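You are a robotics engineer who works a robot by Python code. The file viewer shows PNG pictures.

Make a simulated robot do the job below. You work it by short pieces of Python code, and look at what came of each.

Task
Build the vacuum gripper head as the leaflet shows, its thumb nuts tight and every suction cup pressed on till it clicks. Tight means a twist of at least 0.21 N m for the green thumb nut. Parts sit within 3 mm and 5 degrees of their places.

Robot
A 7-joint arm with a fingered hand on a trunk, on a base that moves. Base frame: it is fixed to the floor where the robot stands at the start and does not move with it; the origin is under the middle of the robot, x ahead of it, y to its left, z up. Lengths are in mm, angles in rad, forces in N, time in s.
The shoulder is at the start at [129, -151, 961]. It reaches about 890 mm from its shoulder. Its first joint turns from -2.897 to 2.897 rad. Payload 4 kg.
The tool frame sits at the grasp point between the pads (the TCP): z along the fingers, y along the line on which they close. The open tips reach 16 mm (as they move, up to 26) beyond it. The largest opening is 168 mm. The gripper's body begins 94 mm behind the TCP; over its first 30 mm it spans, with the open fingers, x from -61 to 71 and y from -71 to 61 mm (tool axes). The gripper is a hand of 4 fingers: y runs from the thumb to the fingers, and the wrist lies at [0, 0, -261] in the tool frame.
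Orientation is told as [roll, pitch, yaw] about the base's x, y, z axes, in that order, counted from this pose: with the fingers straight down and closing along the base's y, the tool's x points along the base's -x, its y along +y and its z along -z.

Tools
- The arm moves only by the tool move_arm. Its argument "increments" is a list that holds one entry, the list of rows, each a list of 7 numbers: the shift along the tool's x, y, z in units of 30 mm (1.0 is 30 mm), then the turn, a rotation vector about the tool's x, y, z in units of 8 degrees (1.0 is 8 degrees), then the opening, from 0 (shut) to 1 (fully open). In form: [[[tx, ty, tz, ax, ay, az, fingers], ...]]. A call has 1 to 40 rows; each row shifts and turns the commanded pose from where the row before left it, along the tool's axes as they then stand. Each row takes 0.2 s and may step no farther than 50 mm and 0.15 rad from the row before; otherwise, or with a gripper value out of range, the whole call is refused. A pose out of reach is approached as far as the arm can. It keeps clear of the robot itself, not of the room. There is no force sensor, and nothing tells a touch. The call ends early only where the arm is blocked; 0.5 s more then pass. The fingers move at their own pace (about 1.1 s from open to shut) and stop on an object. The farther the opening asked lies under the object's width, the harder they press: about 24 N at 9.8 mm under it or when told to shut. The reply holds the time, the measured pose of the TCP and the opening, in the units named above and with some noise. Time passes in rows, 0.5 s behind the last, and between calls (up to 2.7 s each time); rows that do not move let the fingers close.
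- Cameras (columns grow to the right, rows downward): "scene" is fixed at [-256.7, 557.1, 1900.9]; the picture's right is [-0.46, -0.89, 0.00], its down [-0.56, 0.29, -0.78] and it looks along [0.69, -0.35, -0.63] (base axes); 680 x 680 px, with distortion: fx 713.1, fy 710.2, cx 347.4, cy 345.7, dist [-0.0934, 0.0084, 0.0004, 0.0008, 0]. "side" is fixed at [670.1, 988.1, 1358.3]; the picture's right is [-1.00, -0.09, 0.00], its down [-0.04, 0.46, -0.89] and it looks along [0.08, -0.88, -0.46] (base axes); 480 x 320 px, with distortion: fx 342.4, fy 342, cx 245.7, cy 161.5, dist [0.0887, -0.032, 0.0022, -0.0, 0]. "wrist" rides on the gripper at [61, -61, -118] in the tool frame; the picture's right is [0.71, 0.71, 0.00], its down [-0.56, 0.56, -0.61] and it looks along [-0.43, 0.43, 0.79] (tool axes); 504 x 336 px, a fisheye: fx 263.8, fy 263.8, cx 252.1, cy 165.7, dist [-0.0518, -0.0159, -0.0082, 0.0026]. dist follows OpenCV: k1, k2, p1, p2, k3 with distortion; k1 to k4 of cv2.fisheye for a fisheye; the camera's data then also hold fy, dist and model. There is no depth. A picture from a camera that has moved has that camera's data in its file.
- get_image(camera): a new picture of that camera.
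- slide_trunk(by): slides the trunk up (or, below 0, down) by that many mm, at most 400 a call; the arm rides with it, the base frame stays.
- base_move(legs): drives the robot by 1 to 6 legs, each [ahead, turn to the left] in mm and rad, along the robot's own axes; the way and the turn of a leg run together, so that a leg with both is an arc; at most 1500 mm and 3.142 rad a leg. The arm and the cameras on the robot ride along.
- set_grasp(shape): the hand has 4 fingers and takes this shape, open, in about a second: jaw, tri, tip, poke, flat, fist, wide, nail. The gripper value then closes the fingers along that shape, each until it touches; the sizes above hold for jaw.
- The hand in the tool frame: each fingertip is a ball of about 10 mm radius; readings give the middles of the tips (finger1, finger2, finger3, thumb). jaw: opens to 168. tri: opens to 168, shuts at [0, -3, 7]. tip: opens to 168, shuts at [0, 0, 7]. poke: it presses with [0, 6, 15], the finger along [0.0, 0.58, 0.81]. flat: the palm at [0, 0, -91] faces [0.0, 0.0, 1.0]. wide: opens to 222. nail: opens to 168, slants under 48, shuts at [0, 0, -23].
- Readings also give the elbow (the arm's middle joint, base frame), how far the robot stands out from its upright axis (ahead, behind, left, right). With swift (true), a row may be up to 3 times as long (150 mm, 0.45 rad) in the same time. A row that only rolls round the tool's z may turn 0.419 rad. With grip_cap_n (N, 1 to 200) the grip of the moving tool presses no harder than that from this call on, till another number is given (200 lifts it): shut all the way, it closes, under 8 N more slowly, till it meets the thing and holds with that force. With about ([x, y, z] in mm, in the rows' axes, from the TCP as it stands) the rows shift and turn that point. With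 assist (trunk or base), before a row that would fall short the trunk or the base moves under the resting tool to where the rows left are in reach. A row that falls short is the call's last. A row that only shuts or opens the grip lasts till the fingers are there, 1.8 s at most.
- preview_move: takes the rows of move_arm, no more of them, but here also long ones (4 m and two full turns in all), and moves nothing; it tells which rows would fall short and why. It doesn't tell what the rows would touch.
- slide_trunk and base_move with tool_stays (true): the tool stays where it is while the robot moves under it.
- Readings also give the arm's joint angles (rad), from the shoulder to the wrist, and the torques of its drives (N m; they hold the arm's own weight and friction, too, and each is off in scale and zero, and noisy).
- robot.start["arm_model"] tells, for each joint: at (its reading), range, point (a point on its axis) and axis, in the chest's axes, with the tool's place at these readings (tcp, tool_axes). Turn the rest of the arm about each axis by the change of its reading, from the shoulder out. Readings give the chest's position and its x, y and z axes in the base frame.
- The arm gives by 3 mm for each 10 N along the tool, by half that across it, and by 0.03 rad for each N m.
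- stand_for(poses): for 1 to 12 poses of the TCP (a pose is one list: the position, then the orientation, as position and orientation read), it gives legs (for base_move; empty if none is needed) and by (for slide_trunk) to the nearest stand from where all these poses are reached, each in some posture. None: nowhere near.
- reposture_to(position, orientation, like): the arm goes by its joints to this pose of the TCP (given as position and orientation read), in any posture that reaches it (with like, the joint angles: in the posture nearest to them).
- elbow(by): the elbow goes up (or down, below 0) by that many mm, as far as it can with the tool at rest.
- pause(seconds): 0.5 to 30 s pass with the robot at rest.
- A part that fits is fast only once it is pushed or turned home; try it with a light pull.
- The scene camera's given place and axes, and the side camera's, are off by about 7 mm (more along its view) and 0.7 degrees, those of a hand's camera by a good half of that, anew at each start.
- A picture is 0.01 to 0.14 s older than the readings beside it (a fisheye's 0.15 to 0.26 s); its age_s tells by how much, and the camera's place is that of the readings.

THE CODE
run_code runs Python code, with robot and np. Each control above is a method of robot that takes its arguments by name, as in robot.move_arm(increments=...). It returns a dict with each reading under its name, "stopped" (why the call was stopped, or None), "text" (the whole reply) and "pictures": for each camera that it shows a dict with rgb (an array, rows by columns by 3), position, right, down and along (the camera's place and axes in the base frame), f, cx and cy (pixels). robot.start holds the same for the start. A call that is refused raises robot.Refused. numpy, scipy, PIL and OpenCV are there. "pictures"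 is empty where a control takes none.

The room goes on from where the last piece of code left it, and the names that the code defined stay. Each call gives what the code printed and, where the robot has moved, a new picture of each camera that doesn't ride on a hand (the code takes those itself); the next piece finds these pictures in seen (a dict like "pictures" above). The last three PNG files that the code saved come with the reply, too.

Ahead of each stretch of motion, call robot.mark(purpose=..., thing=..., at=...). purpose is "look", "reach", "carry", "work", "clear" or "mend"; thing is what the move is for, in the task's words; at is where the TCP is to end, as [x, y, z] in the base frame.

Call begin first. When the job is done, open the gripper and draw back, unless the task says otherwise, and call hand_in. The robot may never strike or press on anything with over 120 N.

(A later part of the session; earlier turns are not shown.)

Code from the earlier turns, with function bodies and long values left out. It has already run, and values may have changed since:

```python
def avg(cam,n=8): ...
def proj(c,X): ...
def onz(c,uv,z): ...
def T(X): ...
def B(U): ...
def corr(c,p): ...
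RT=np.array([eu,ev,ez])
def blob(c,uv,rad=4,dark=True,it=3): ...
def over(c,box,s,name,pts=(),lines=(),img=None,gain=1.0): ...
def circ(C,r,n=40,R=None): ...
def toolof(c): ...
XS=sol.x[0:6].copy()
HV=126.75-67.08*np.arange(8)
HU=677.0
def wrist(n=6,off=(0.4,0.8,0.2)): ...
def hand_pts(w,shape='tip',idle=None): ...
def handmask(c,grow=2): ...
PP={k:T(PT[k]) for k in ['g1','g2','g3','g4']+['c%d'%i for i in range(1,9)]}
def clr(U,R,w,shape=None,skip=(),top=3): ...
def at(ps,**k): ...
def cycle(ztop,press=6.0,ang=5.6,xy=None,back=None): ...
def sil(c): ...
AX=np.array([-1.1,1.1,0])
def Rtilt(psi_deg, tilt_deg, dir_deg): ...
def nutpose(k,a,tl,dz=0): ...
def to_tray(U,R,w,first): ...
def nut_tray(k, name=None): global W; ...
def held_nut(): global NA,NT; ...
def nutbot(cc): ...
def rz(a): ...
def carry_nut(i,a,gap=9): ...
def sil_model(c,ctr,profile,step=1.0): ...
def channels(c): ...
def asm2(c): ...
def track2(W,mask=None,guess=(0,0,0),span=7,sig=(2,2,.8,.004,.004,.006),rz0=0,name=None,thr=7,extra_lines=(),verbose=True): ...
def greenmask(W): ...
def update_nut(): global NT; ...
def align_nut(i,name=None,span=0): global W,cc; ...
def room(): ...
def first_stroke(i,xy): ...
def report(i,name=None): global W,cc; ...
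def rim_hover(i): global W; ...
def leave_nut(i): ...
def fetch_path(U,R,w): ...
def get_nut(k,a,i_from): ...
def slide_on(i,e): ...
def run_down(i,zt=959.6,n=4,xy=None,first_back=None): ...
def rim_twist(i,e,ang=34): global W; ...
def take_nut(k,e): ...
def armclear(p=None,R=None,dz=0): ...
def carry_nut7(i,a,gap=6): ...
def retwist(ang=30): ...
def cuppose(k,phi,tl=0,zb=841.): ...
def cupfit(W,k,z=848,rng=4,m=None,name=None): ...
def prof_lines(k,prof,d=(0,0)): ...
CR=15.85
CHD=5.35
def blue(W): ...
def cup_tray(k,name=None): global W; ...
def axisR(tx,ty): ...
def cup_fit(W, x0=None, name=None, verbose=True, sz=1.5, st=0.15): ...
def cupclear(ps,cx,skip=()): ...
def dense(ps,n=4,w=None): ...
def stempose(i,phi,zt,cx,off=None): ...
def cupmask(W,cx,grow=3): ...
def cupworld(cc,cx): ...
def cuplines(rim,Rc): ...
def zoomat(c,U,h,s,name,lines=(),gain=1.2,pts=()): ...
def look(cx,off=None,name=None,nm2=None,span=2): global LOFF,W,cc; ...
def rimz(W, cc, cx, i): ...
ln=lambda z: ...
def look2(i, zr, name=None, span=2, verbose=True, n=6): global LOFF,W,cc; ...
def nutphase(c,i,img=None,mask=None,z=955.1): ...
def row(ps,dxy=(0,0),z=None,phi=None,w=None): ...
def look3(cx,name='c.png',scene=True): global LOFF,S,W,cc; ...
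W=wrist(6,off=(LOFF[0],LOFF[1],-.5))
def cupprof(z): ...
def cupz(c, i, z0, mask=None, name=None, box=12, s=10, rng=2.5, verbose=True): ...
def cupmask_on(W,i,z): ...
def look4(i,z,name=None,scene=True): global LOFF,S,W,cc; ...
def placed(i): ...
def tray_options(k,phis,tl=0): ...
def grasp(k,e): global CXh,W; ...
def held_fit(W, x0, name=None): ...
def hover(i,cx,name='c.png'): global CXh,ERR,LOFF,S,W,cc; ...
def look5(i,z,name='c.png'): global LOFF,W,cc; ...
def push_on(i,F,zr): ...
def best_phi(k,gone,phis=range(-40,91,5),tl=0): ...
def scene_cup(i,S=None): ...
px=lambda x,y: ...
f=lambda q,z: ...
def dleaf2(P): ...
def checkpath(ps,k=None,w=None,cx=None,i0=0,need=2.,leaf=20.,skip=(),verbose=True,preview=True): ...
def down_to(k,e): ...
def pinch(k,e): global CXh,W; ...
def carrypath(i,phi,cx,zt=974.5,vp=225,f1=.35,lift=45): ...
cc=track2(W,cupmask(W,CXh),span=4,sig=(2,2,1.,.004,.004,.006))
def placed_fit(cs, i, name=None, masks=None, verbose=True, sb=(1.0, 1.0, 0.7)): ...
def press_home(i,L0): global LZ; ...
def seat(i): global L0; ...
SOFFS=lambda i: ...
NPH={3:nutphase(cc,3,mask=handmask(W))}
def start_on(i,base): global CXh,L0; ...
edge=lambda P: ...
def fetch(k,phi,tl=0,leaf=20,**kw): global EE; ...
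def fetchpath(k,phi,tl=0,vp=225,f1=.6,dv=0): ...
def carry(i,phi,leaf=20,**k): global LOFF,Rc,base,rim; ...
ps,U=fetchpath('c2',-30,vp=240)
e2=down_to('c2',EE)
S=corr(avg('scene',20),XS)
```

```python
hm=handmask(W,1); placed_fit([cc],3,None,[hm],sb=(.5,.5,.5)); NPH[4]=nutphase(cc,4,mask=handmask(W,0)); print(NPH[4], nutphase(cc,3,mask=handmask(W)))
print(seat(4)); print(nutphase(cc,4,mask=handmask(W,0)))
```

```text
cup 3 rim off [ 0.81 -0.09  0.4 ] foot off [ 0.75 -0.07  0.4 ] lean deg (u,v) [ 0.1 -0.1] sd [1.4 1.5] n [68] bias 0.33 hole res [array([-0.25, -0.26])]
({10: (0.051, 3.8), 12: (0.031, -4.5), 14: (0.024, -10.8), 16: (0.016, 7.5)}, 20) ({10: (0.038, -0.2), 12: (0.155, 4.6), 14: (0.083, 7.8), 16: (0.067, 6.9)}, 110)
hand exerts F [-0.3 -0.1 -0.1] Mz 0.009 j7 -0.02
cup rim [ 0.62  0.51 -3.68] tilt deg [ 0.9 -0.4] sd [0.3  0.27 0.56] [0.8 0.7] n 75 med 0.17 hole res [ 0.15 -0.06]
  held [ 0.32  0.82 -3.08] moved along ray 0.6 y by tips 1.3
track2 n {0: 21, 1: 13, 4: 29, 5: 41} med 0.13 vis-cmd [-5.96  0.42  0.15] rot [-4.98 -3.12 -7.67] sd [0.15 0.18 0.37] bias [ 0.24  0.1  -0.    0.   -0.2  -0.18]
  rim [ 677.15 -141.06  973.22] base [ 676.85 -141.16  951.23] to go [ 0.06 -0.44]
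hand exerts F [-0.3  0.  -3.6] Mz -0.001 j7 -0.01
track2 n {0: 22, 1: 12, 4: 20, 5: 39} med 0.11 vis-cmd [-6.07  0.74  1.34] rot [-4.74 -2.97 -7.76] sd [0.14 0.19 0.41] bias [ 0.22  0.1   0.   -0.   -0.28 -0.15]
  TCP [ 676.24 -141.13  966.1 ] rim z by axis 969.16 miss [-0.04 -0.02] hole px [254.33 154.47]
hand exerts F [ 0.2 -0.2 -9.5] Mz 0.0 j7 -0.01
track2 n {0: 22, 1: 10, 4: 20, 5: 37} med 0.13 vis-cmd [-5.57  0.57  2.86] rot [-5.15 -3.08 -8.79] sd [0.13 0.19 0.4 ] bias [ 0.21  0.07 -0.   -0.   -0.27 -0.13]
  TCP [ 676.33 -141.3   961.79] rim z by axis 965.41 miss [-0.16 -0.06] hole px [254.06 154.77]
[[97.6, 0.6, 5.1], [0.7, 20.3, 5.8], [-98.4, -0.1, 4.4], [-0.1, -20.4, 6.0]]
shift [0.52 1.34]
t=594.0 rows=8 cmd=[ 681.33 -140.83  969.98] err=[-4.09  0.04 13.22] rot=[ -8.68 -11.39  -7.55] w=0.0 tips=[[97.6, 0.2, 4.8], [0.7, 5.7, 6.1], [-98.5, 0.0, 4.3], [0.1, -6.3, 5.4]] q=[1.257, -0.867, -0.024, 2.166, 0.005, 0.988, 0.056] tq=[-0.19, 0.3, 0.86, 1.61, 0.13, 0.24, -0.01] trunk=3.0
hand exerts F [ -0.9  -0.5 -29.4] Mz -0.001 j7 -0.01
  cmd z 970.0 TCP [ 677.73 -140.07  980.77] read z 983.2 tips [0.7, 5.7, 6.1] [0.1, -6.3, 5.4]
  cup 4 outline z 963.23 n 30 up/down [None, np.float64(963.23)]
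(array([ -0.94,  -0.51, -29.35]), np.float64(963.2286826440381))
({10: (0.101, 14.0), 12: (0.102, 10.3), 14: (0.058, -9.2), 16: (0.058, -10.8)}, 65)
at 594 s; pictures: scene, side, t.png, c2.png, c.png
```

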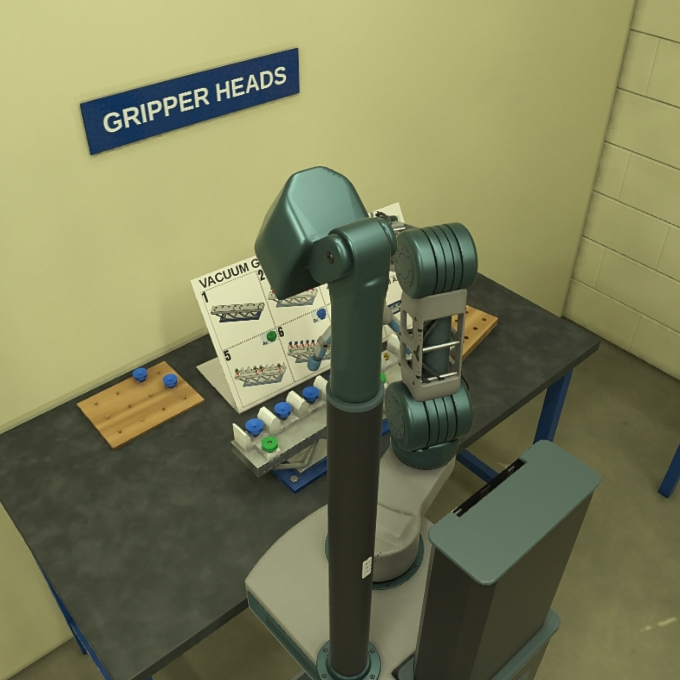

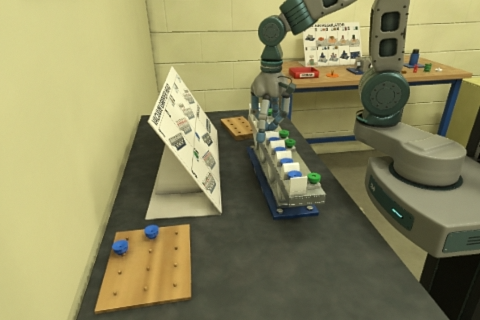

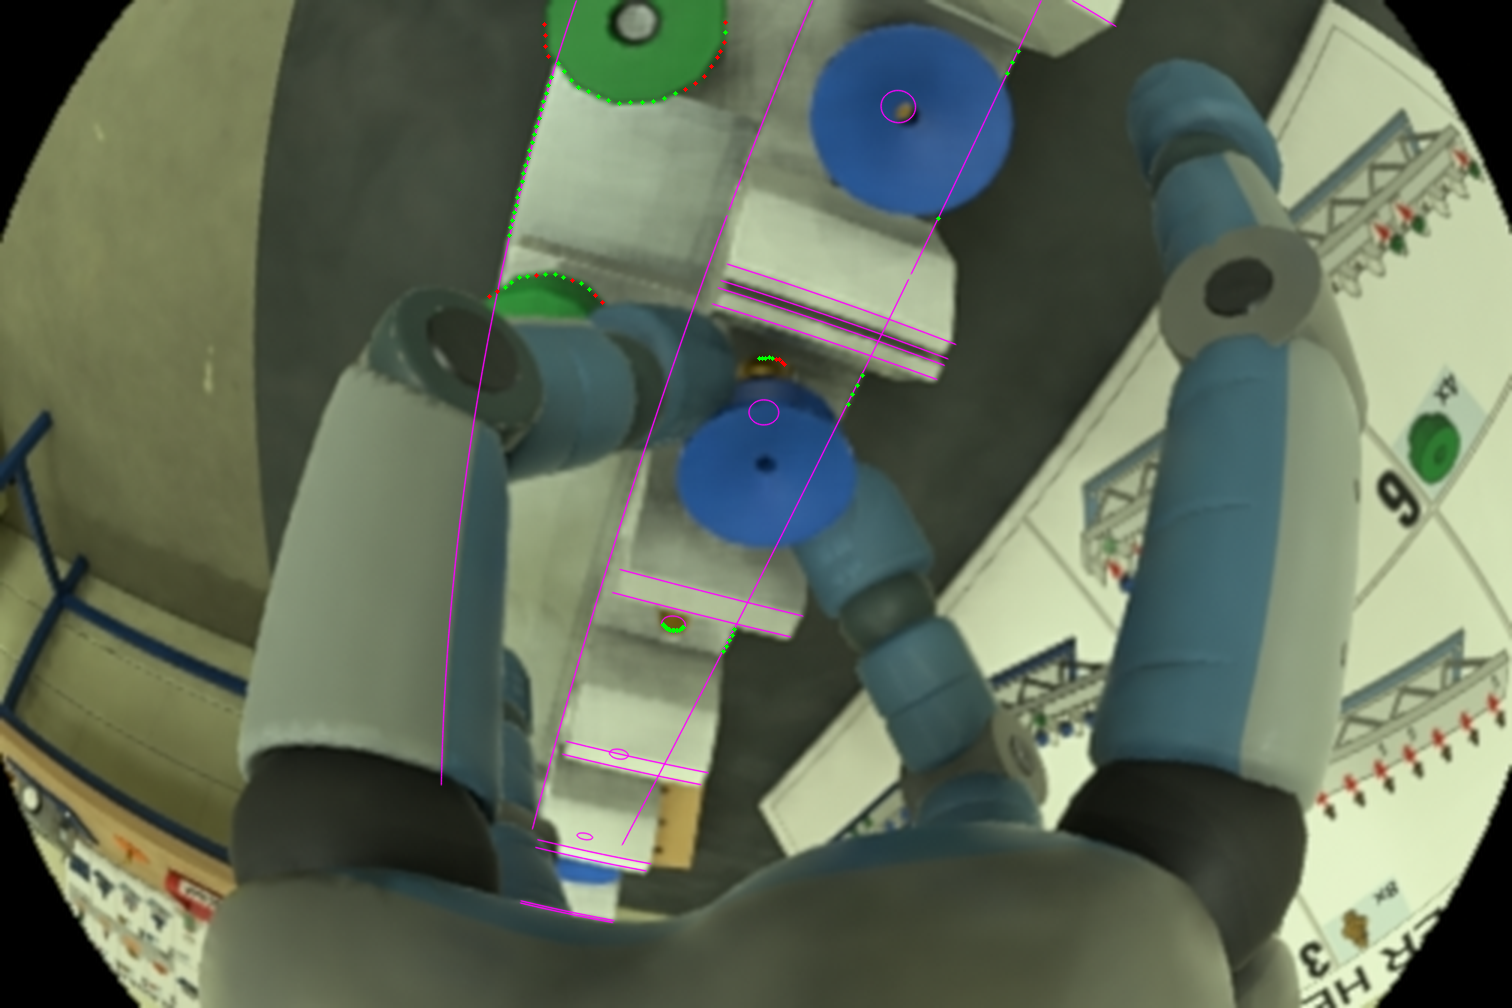

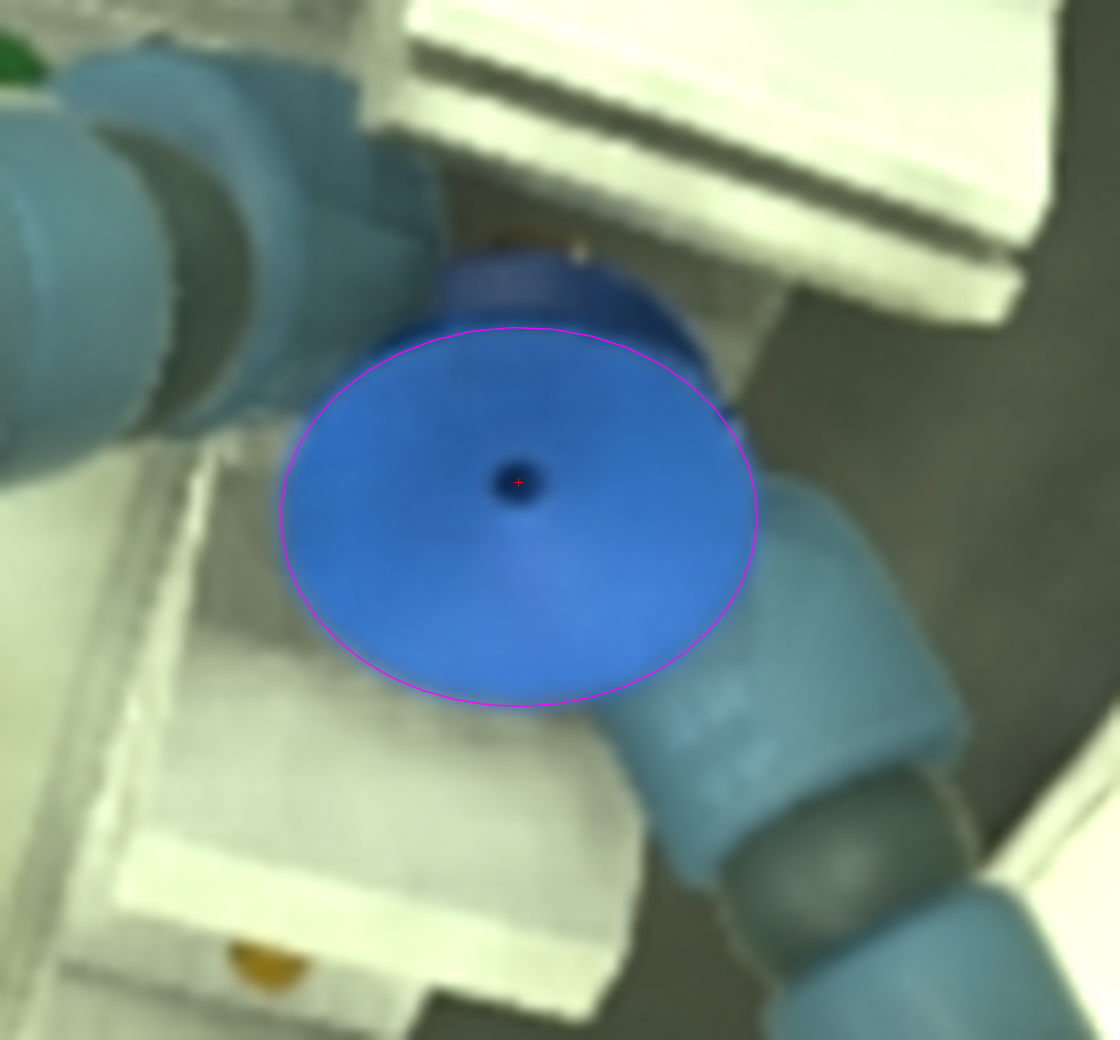

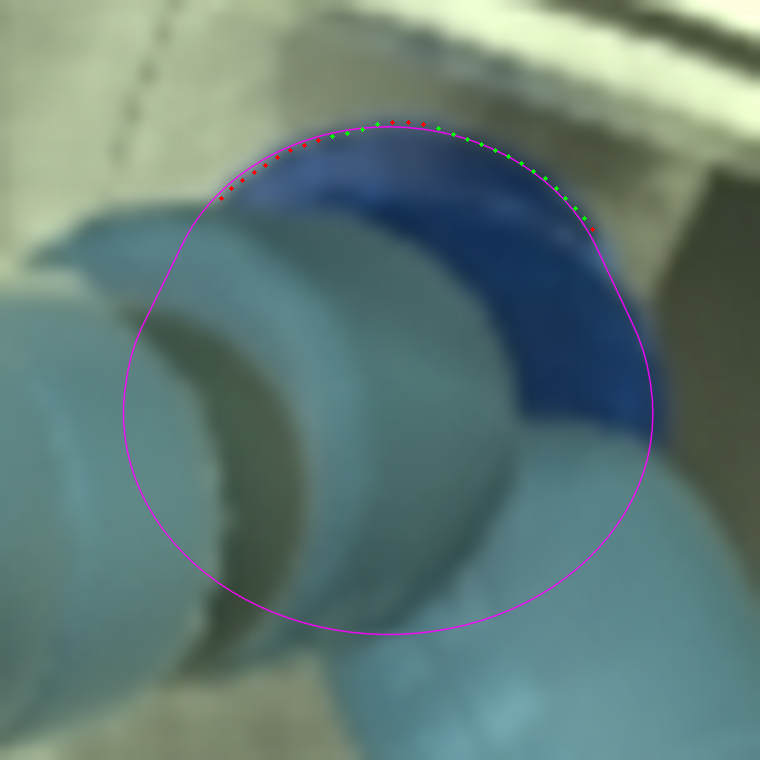

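```python
print(best_phi('c4',[],phis=(40,45,50,55)))
for ph in (45,50):
    ps,U=fetchpath('c4',ph,vp=225,dv=12); print(ph,end=' '); checkpath(ps,i0=8,preview=False)
    U,R=cuppose('c4',ph,0,841.5)
    for dz in (0,30,55):
        h=hand_pts(42,'tip',0); P=U+[0,0,dz]+h[:,:3]@R.T; d=dleaf2(P)-h[:,3]; o=np.argsort(d)[:2]; print(dz,np.c_[h[o].round(0),P[o].round(0),d[o].round(0)].tolist())
```

```text
[(('c5', 15.5), 50), (('c5', 14.0), 45), (('wall', 13.0), 55)]
45 24 rows; clear [(15.7, 'c4', 79), (15.7, 'c4', 79), (15.7, 'c4', 79)] leaflet 29.8 cup (99,) | every row is in reach | OK
0 [[0.0, 0.0, -270.0, 65.0, 1009.0, 125.0, 1118.0, 19.0], [0.0, 0.0, -220.0, 50.0, 1009.0, 125.0, 1068.0, 28.0]]
30 [[0.0, 0.0, -220.0, 50.0, 1009.0, 125.0, 1098.0, 28.0], [0.0, -38.0, -118.0, 25.0, 982.0, 98.0, 996.0, 30.0]]
55 [[0.0, -38.0, -118.0, 25.0, 982.0, 98.0, 1021.0, 25.0], [0.0, 0.0, -170.0, 45.0, 1009.0, 125.0, 1073.0, 32.0]]
50 24 rows; clear [(15.8, 'c4', 87), (15.8, 'c4', 87), (15.8, 'c4', 87)] leaflet 29.6 cup (99,) | every row is in reach | OK
0 [[0.0, 0.0, -270.0, 65.0, 1009.0, 124.0, 1118.0, 18.0], [0.0, 0.0, -220.0, 50.0, 1009.0, 124.0, 1068.0, 28.0]]
30 [[0.0, 0.0, -220.0, 50.0, 1009.0, 124.0, 1098.0, 28.0], [0.0, -38.0, -118.0, 25.0, 985.0, 95.0, 996.0, 30.0]]
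55 [[0.0, -38.0, -118.0, 25.0, 985.0, 95.0, 1021.0, 24.0], [0.0, 0.0, -170.0, 45.0, 1009.0, 124.0, 1073.0, 32.0]]
at 594 s; pictures: none, as the robot has not moved
```

```python
fetch('c4',48,vp=225,dv=10,leaf=25)
assert np.hypot(*EE[:2])<6
e2=down_to('c4',EE)
over(W,(0,0,504,336),2.5,'w.png',gain=1.2); Wc4=W
# c5 from here
h5=np.array(blob(W,proj(W,B([*PP['c5'][:2],848-CHD]))[0],rad=6)); h5=np.array(blob(W,h5,rad=3)); print('c5',T(np.ravel(onz(W,h5,848-CHD))), 'c4',T(toolof(W)[0])+RT@toolof(W)[1]@(AX+[0,0,6.5])+e2)
```

```text
24 rows; clear [(15.8, 'c4', 87), (15.8, 'c4', 87), (15.8, 'c4', 87)] leaflet 29.7 cup (99,) | every row is in reach | OK
t=598.9 rows=24 cmd=[1011.53  125.87  877.9 ] err=[-5.13 -2.41 -1.1 ] rot=[-4.84 -2.37 -4.67] w=41.9 tips=[[123.8, 0.0, -12.7], [-0.2, 29.7, 6.6], [-124.1, 0.8, -12.6], [0.0, -29.7, 7.7]] q=[0.44, -0.571, 0.939, 1.08, 0.007, 1.122, -0.703] tq=[0.11, -0.14, -17.86, -6.48, 0.09, -0.03, 0.0] trunk=3.0
hand exerts F [-0.  -0.5 -0.4] Mz -0.014 j7 0.0
cup - grip centre [  2.62   1.52 -23.5 ] rim-hole (array([-0.2 , -0.33,  0.  ]), np.float64(16.19), 37)
(9.2, 'c5', 19)
t=600.0 rows=5 cmd=[1014.15  127.39  847.9 ] err=[-4.8 -1.7 -1.3] rot=[-4.84 -2.37 -4.67] w=41.9 tips=[[123.8, 0.0, -12.7], [-0.2, 29.7, 6.6], [-124.1, 0.8, -12.6], [0.0, -29.7, 7.7]] q=[0.452, -0.59, 1.012, 1.047, 0.007, 1.082, -0.696] tq=[0.09, -0.05, -18.2, -6.31, -0.07, -0.06, 0.03] trunk=3.0
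cup - grip centre [-0.22 -1.9   6.5 ] rim-hole (array([-0.29, -0.18,  0.  ]), np.float64(16.21), 28)
c5 [1070.66  160.06  842.65] c4 [1013.34  123.58  848.  ]
at 600 s; pictures: scene, side, c0.png, c.png, w.png
```

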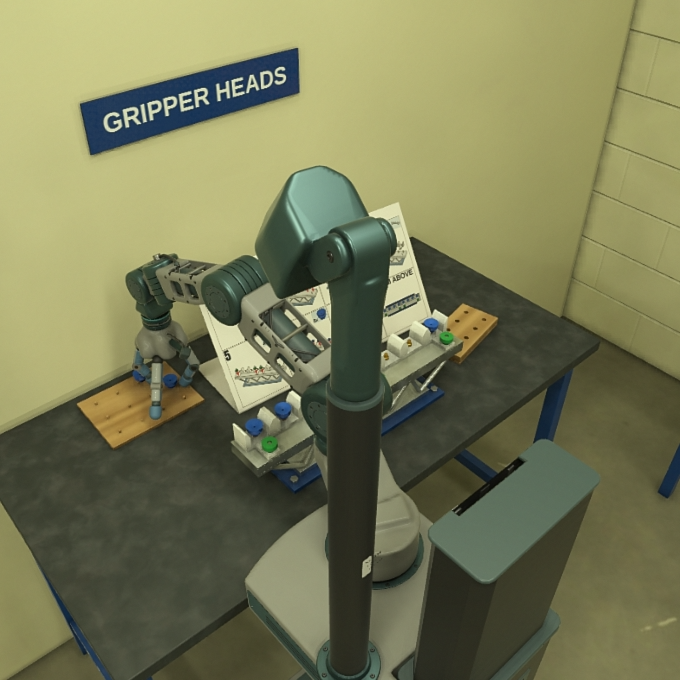

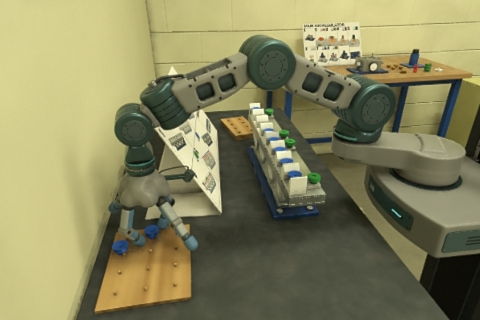

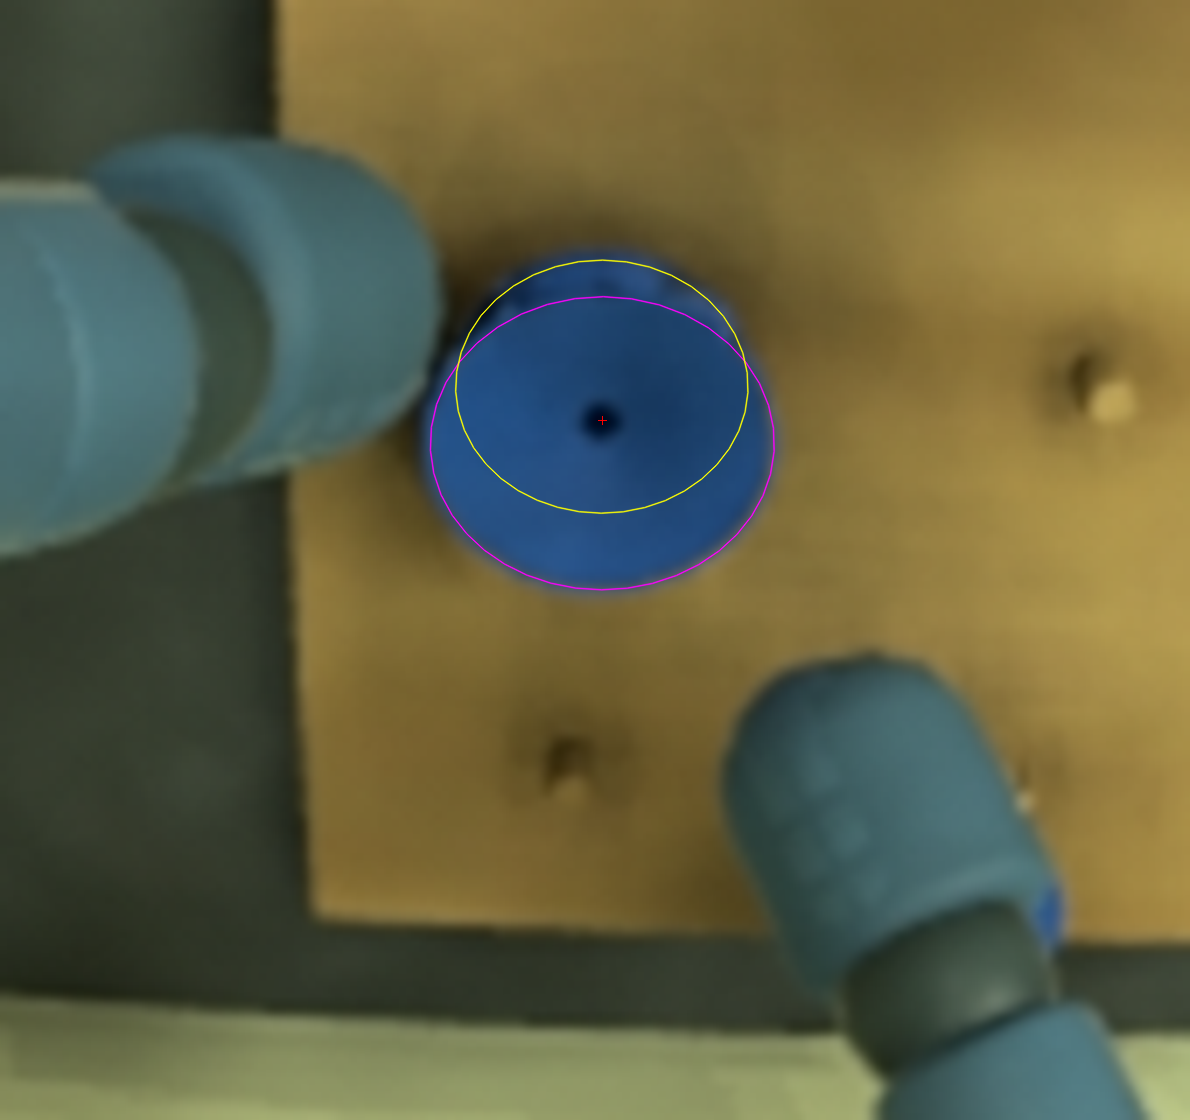

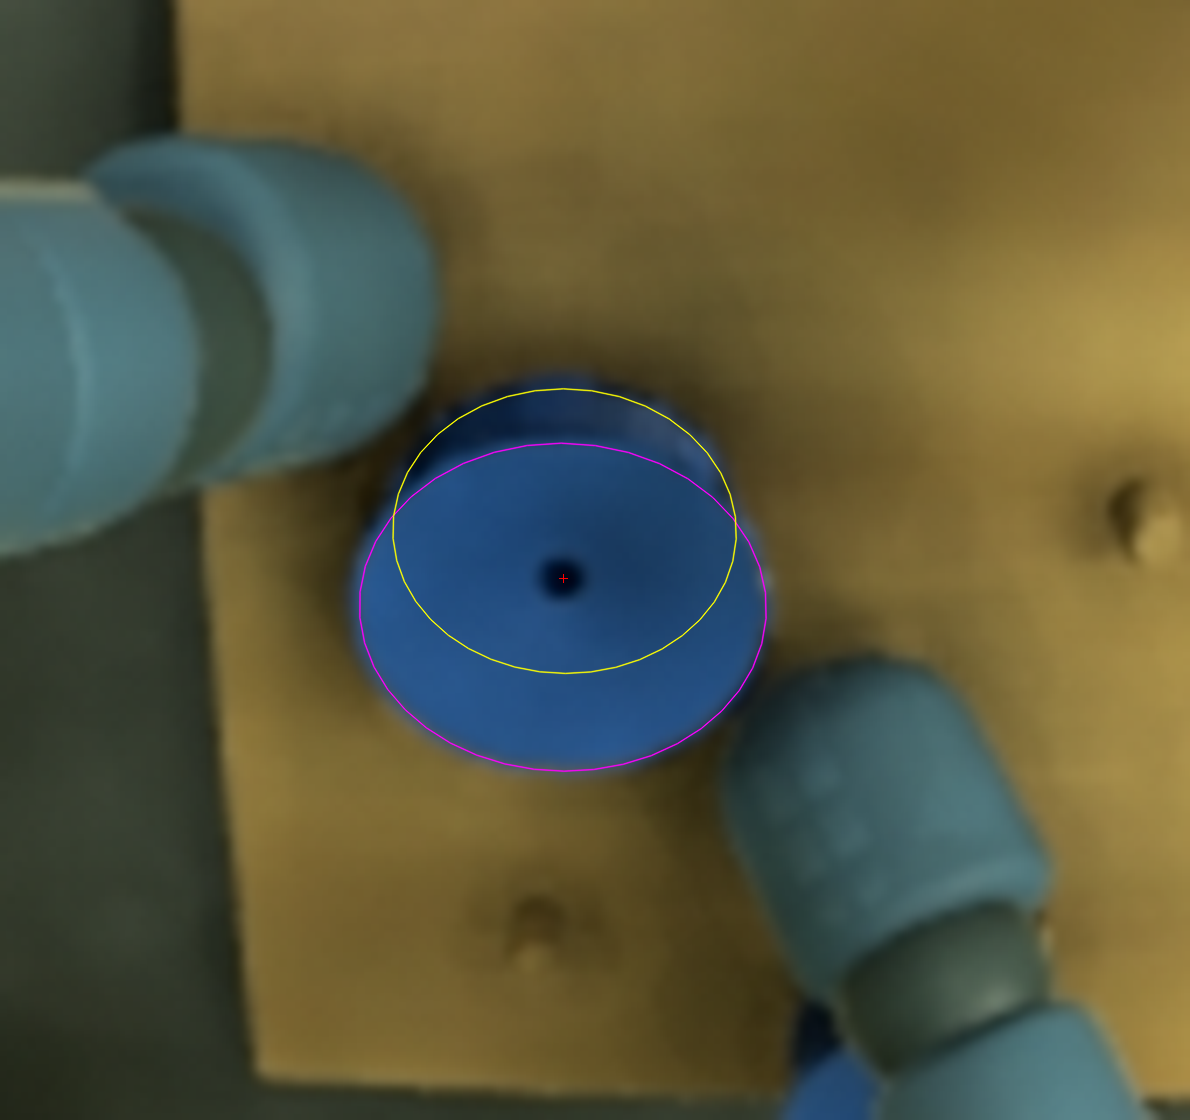

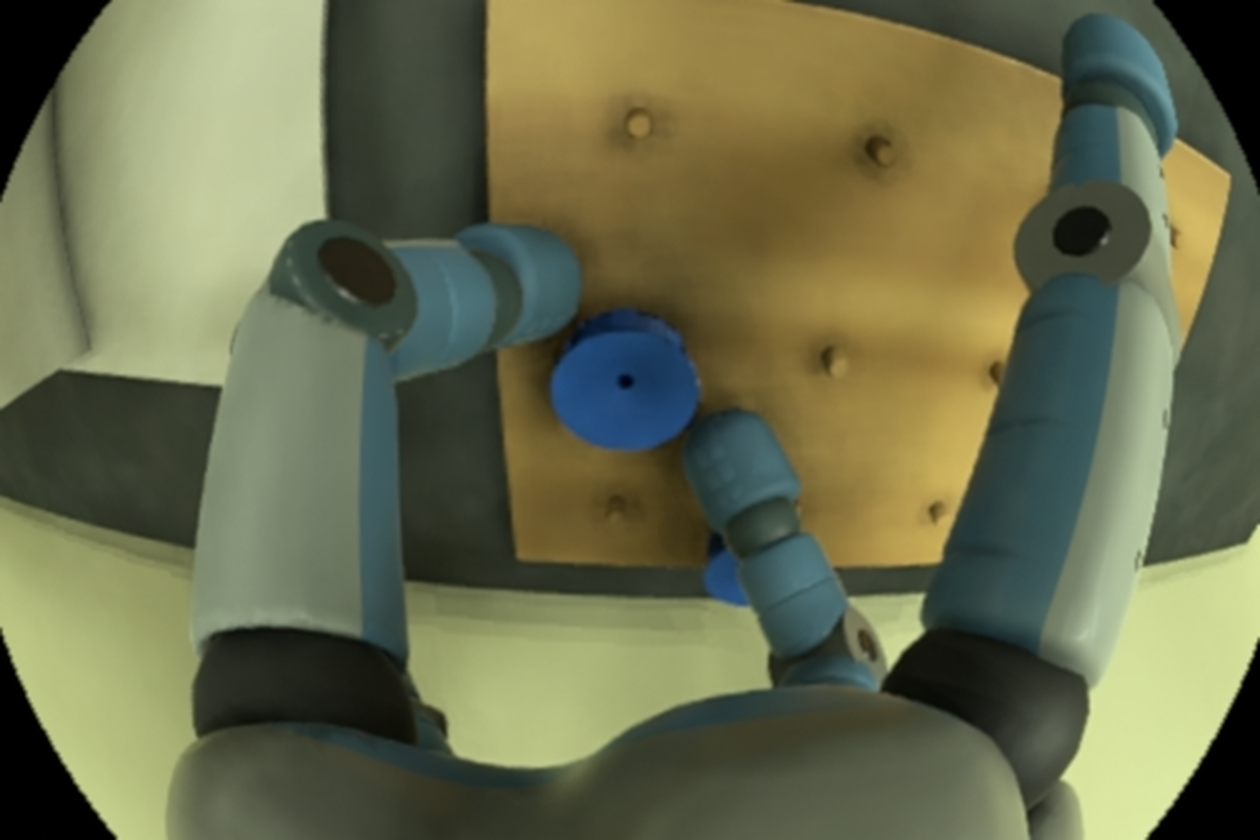

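```python
pinch('c4',e2)
for ph in (-19,-21,-23):
    U_,R_t=stempose(5,ph,961.5,CXh); print(ph,clr(U_+SOFFS(5),R_t,23,top=3))
assert abs(CXh[0]+.9)<2.2 and CXh[2]>-5.3
SOFFS=lambda i:np.array([np.interp(i,[0,2,4,7],[-4.0,-5.2,-6.0,-6.2]),np.interp(i,[0,4,7],[-.3,.2,-.7]),0.4])
carry(5,-22,leaf=16,vp=240,zt=974,f1=.2,lift=40)
```

```text
t=601.1 rows=3 cmd=[1014.02  126.25  847.9 ] err=[-2.74 -2.3  -0.5 ] rot=[-4.84 -2.37 -4.67] w=27.5 tips=[[123.0, -0.7, -12.0], [-0.1, 22.2, 6.1], [-122.9, 0.3, -11.3], [0.1, -21.0, 5.6]] q=[0.452, -0.588, 1.012, 1.047, 0.007, 1.082, -0.698] tq=[-0.49, 0.14, -17.79, -6.79, 0.02, 0.0, -0.02] trunk=3.0
hand exerts F [-0.  -0.2 -0.6] Mz 0.005 j7 -0.02
cup rim [ 0.81  0.44 -3.5 ] tilt deg [-0.3  2.1] sd [0.29 0.34 0.62] [0.8 1.1] n 68 med 0.23 hole res [-0.13 -0.07]
  held [ 0.34  0.93 -2.56] moved along ray 0.94 y by tips 1.95
-19 [('barR', 1.8), ('p5', 5.2), ('barL', 8.9)]
-21 [('barR', 1.0), ('p5', 5.2), ('nut7', 9.4)]
-23 [('barR', 0.3), ('p5', 5.2), ('nut7', 9.9)]
26 rows; clear [(4.9, 'barR', 87), (4.9, 'barR', 87), (0.6, 'barR', 95)] leaflet 22.3 cup (3.6, 'p5', 95) | every row is in reach | NOT OK
Traceback (most recent call last):
  File "code219", line 6, in <module>
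    carry(5,-22,leaf=16,vp=240,zt=974,f1=.2,lift=40)
    ~~~~~^^^^^^^^^^^^^^^^^^^^^^^^^^^^^^^^^^^^^^^^^^^
  File "code212", line 4, in carry
    ps,U=carrypath(i,phi,CXh,**k); assert checkpath(ps,w=23,cx=CXh,i0=8,leaf=leaf); LOFF=SOFFS(i)
                                          ~~~~~~~~~^^^^^^^^^^^^^^^^^^^^^^^^^^^^^^^
AssertionError
at 601 s; pictures: scene, side, c.png
```

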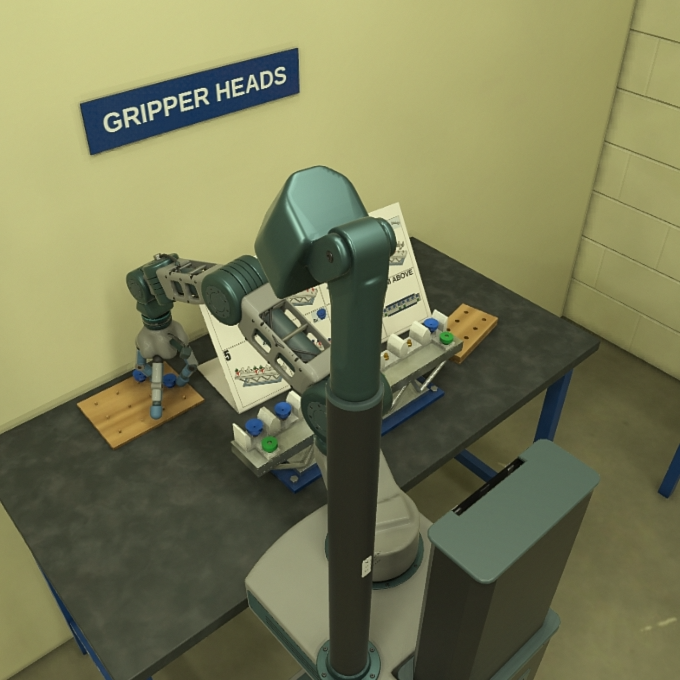

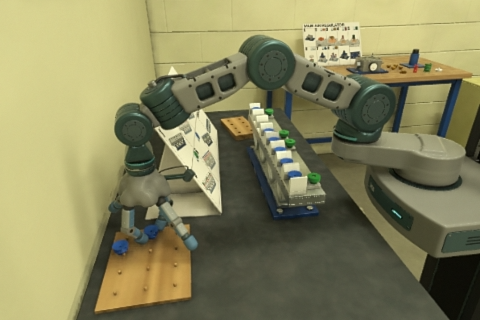

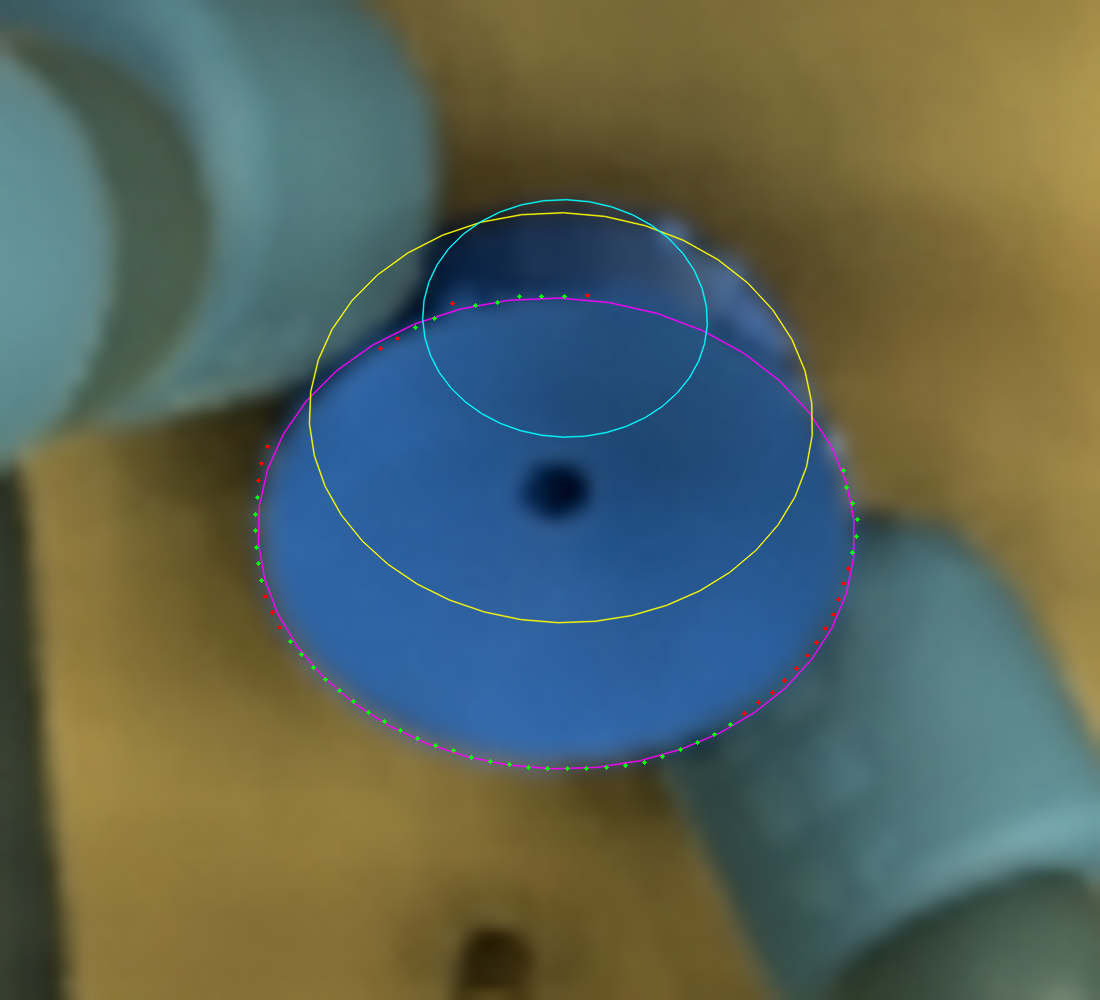

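```python
W=wrist(6); CXh=held_fit(W,CXh)
carry(5,-23.5,leaf=16,vp=240,zt=974,f1=.2,lift=40)
```

```text
cup rim [ 0.48  0.89 -2.69] tilt deg [-0.3  1.1] sd [0.3  0.37 0.66] [0.8 1.2] n 68 med 0.25 hole res [-0.12 -0.03]
  held [ 0.3   1.08 -2.33] moved along ray 0.37 y by tips 1.95
26 rows; clear [(4.3, 'barR', 87), (4.3, 'barR', 87), (3.3, 'barR', 95)] leaflet 22.3 cup (3.3, 'p5', 87) | every row is in reach | OK
t=606.5 rows=26 cmd=[ 681.95 -208.4   974.  ] err=[-6.38 -0.97  0.9 ] rot=[ 0.92 -0.4  -4.75] w=28.0 tips=[[98.5, -0.5, 4.5], [0.2, 21.4, 5.7], [-96.9, -0.9, 5.2], [-0.4, -20.0, 5.5]] q=[1.309, -0.738, 0.122, 2.014, -0.003, 1.007, -0.147] tq=[-0.02, -0.11, -9.72, -6.22, 0.01, -0.04, 0.01] trunk=3.0
hand exerts F [-0.2 -0.2 -0.3] Mz -0.02 j7 0.01
cup rim [-0.88  2.   -3.17] tilt deg [0.4 0.6] sd [0.37 0.31 0.63] [0.9 0.9] n 75 med 0.28 hole res [0.16 0.  ]
  held [-0.79  1.91 -3.33] moved along ray -0.16 y by tips 2.05
track2 n {0: 33, 1: 16, 4: 39, 5: 25} med 0.11 vis-cmd [-5.44  0.3   0.11] rot [-0.35 -0.59 -2.38] sd [0.17 0.24 0.4 ] bias [ 0.06  0.11 -0.    0.   -0.02  0.06]
  rim [ 677.95 -209.59  977.44] base [ 677.92 -209.3   955.45] to go [-0.93  0.74]
at 607 s; pictures: scene, side, c.png, t.png
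```

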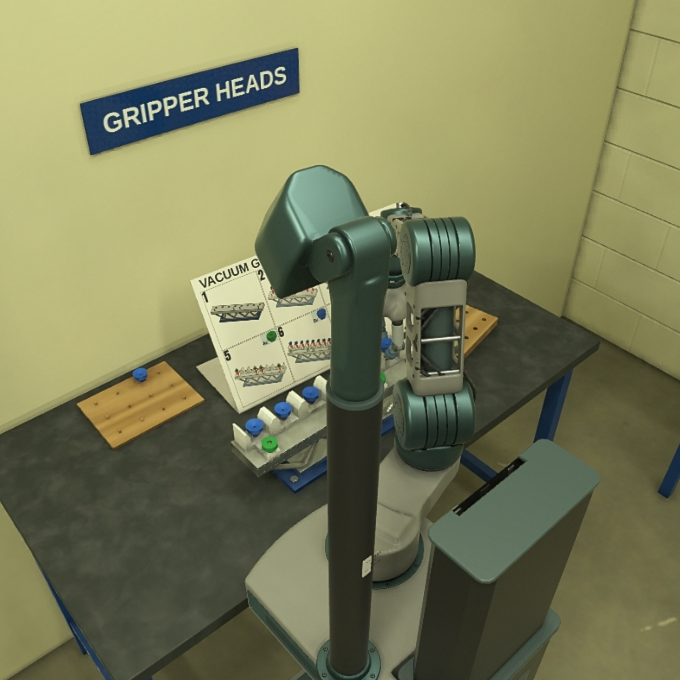

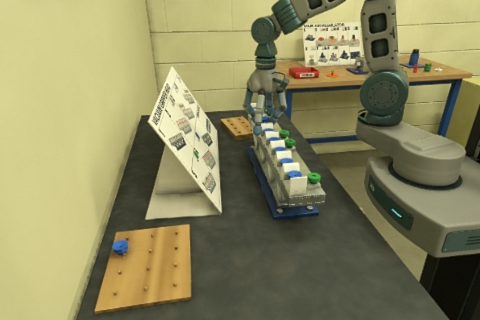

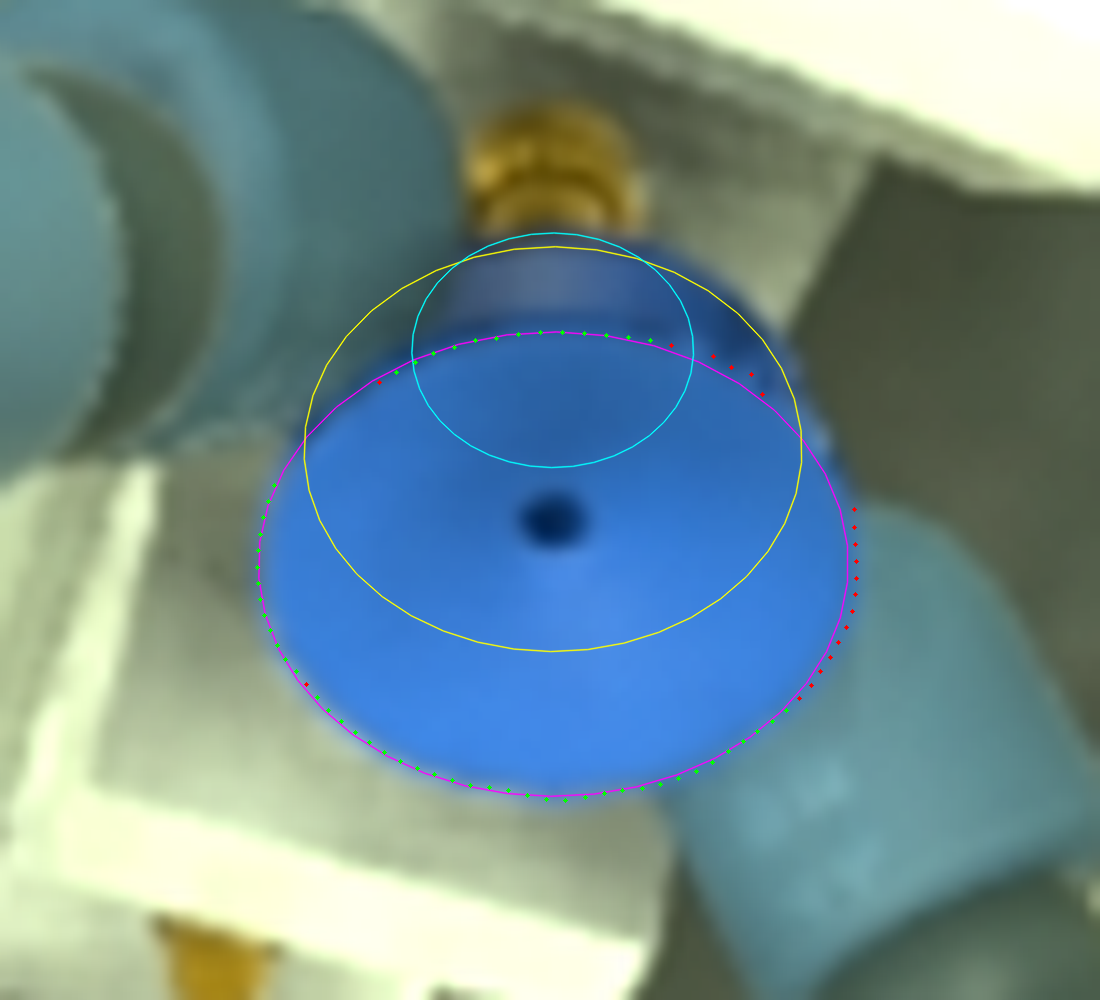

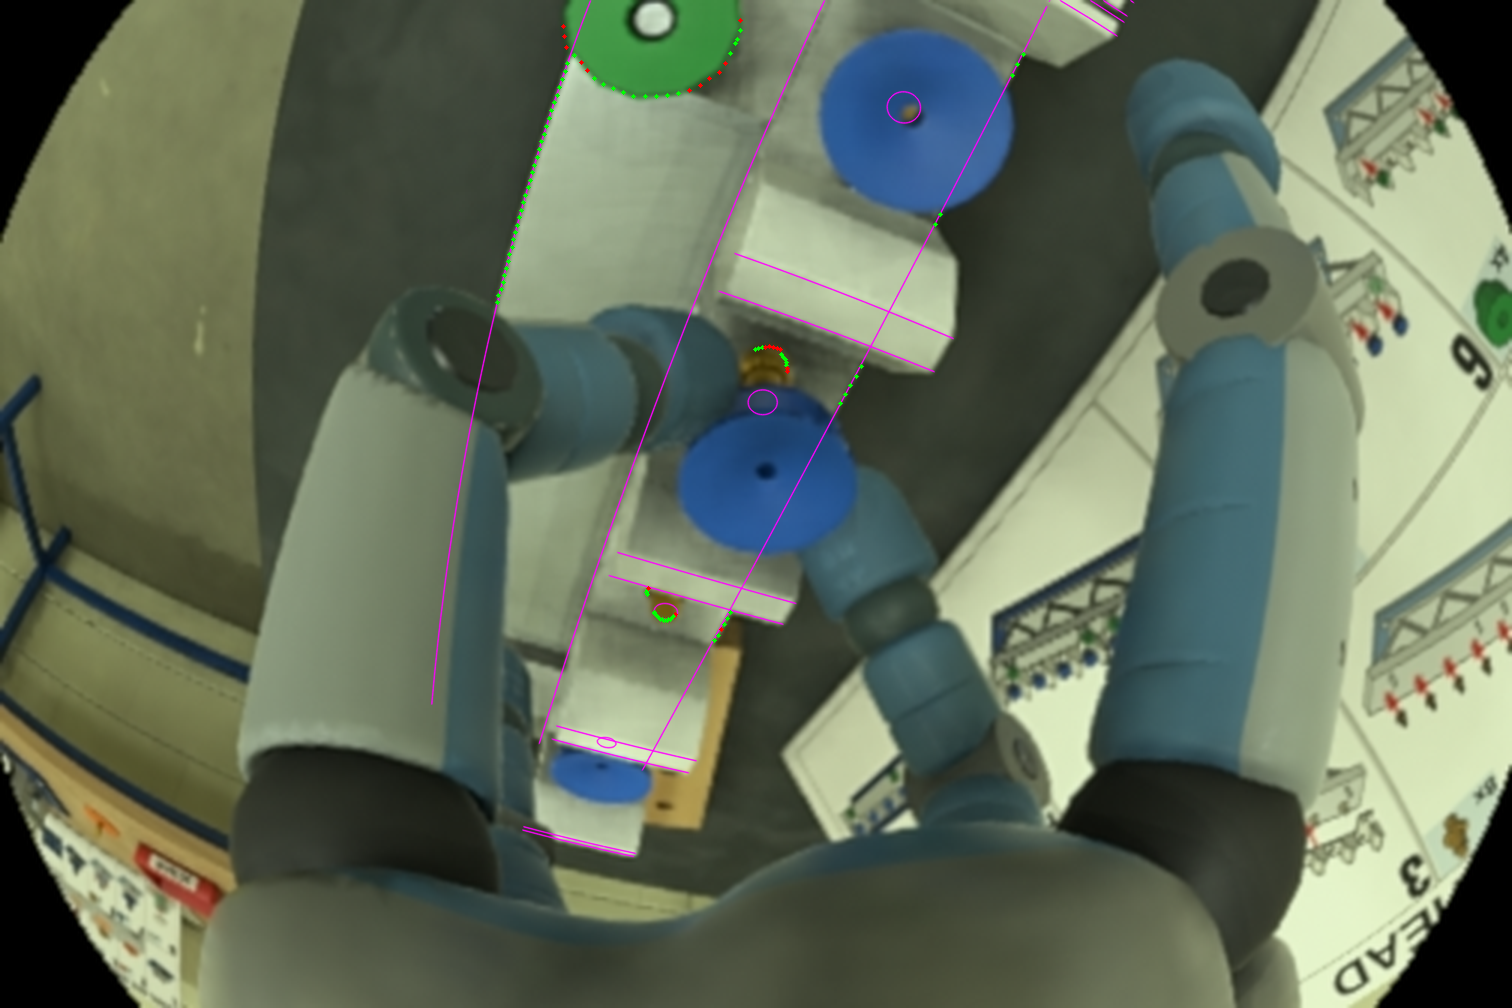

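```python
try:
    print(placed_fit([cc],4,None,[handmask(W,1)],sb=(.5,.5,.5)))
    print(nutphase(cc,4,mask=handmask(W)))
except Exception as e: print('ERR',e)
print(seat(5))
```

```text
cup 4 rim off [ 0.38 -0.2   0.36] foot off [ 0.74 -0.69  0.37] lean deg (u,v) [-0.9  1.3] sd [1.2 1.2] n [74] bias 0.19 hole res [array([-0.05, -0.42])]
[ 0.38 -0.2   0.36 -0.02 -0.02  0.19]
({10: (0.016, -7.4), 12: (0.145, 11.4), 14: (0.042, -9.7), 16: (0.027, -5.8)}, 105)
hand exerts F [-0.3  0.2  0.4] Mz -0.02 j7 0.01
cup rim [-0.15  1.35 -4.35] tilt deg [1. 0.] sd [0.3  0.3  0.58] [0.8 0.8] n 74 med 0.28 hole res [ 0.13 -0.06]
  held [-0.5   1.71 -3.68] moved along ray 0.68 y by tips 1.95
track2 n {0: 32, 1: 11, 4: 31, 5: 26} med 0.09 vis-cmd [-5.72  0.34 -0.14] rot [-2.68 -0.54 -1.99] sd [0.17 0.24 0.38] bias [ 0.08  0.12  0.   -0.    0.01  0.11]
  rim [ 676.81 -208.55  973.7 ] base [ 676.49 -208.45  951.7 ] to go [ 0.41 -0.17]
hand exerts F [-0.7  0.3 -2.2] Mz -0.0 j7 -0.01
track2 n {0: 30, 1: 5, 4: 20, 5: 26} med 0.12 vis-cmd [-5.74  0.3   0.44] rot [-4.14 -0.08  0.26] sd [0.15 0.24 0.47] bias [ 0.01  0.08 -0.    0.   -0.15  0.09]
  TCP [ 675.84 -207.64  964.89] rim z by axis 968.9 miss [-0.03 -0.01] hole px [254.61 156.52]
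hand exerts F [-0.2  0.4 -9.3] Mz -0.011 j7 0.0
track2 n {0: 29, 1: 5, 4: 20, 5: 26} med 0.12 vis-cmd [-5.32  0.28  2.91] rot [-4.58 -0.32 -0.21] sd [0.15 0.24 0.46] bias [ 0.06  0.11  0.    0.   -0.18  0.05]
  TCP [ 675.86 -207.66  961.25] rim z by axis 965.86 miss [-0.25 -0.1 ] hole px [254.16 157.14]
[[98.5, -0.5, 4.5], [0.1, 20.5, 4.4], [-96.9, -0.9, 5.2], [-0.4, -20.0, 5.5]]
shift [0.97 0.39]
t=614.9 rows=8 cmd=[ 681.05 -207.84  970.12] err=[-4.35 -0.36 11.08] rot=[-2.69 -8.65 -4.76] w=0.0 tips=[[100.2, -0.3, 4.2], [1.1, 7.3, 6.1], [-100.0, -0.4, 4.3], [0.0, -4.8, 5.9]] q=[1.335, -0.775, 0.113, 1.998, -0.005, 1.021, -0.136] tq=[0.23, 0.59, -1.03, 0.72, 0.23, 0.26, 0.0] trunk=3.0
hand exerts F [ -1.4  -0.6 -25.8] Mz -0.011 j7 0.0
  cmd z 970.1 TCP [ 676.74 -207.4   980.46] read z 981.2 tips [1.1, 7.3, 6.1] [0.0, -4.8, 5.9]
  cup 5 outline z 963.1 n 30 up/down [None, np.float64(963.1)]
(array([ -1.41,  -0.63, -25.81]), np.float64(963.0986863306235))
at 615 s; pictures: scene, side, t.png, c2.png, c.png
```

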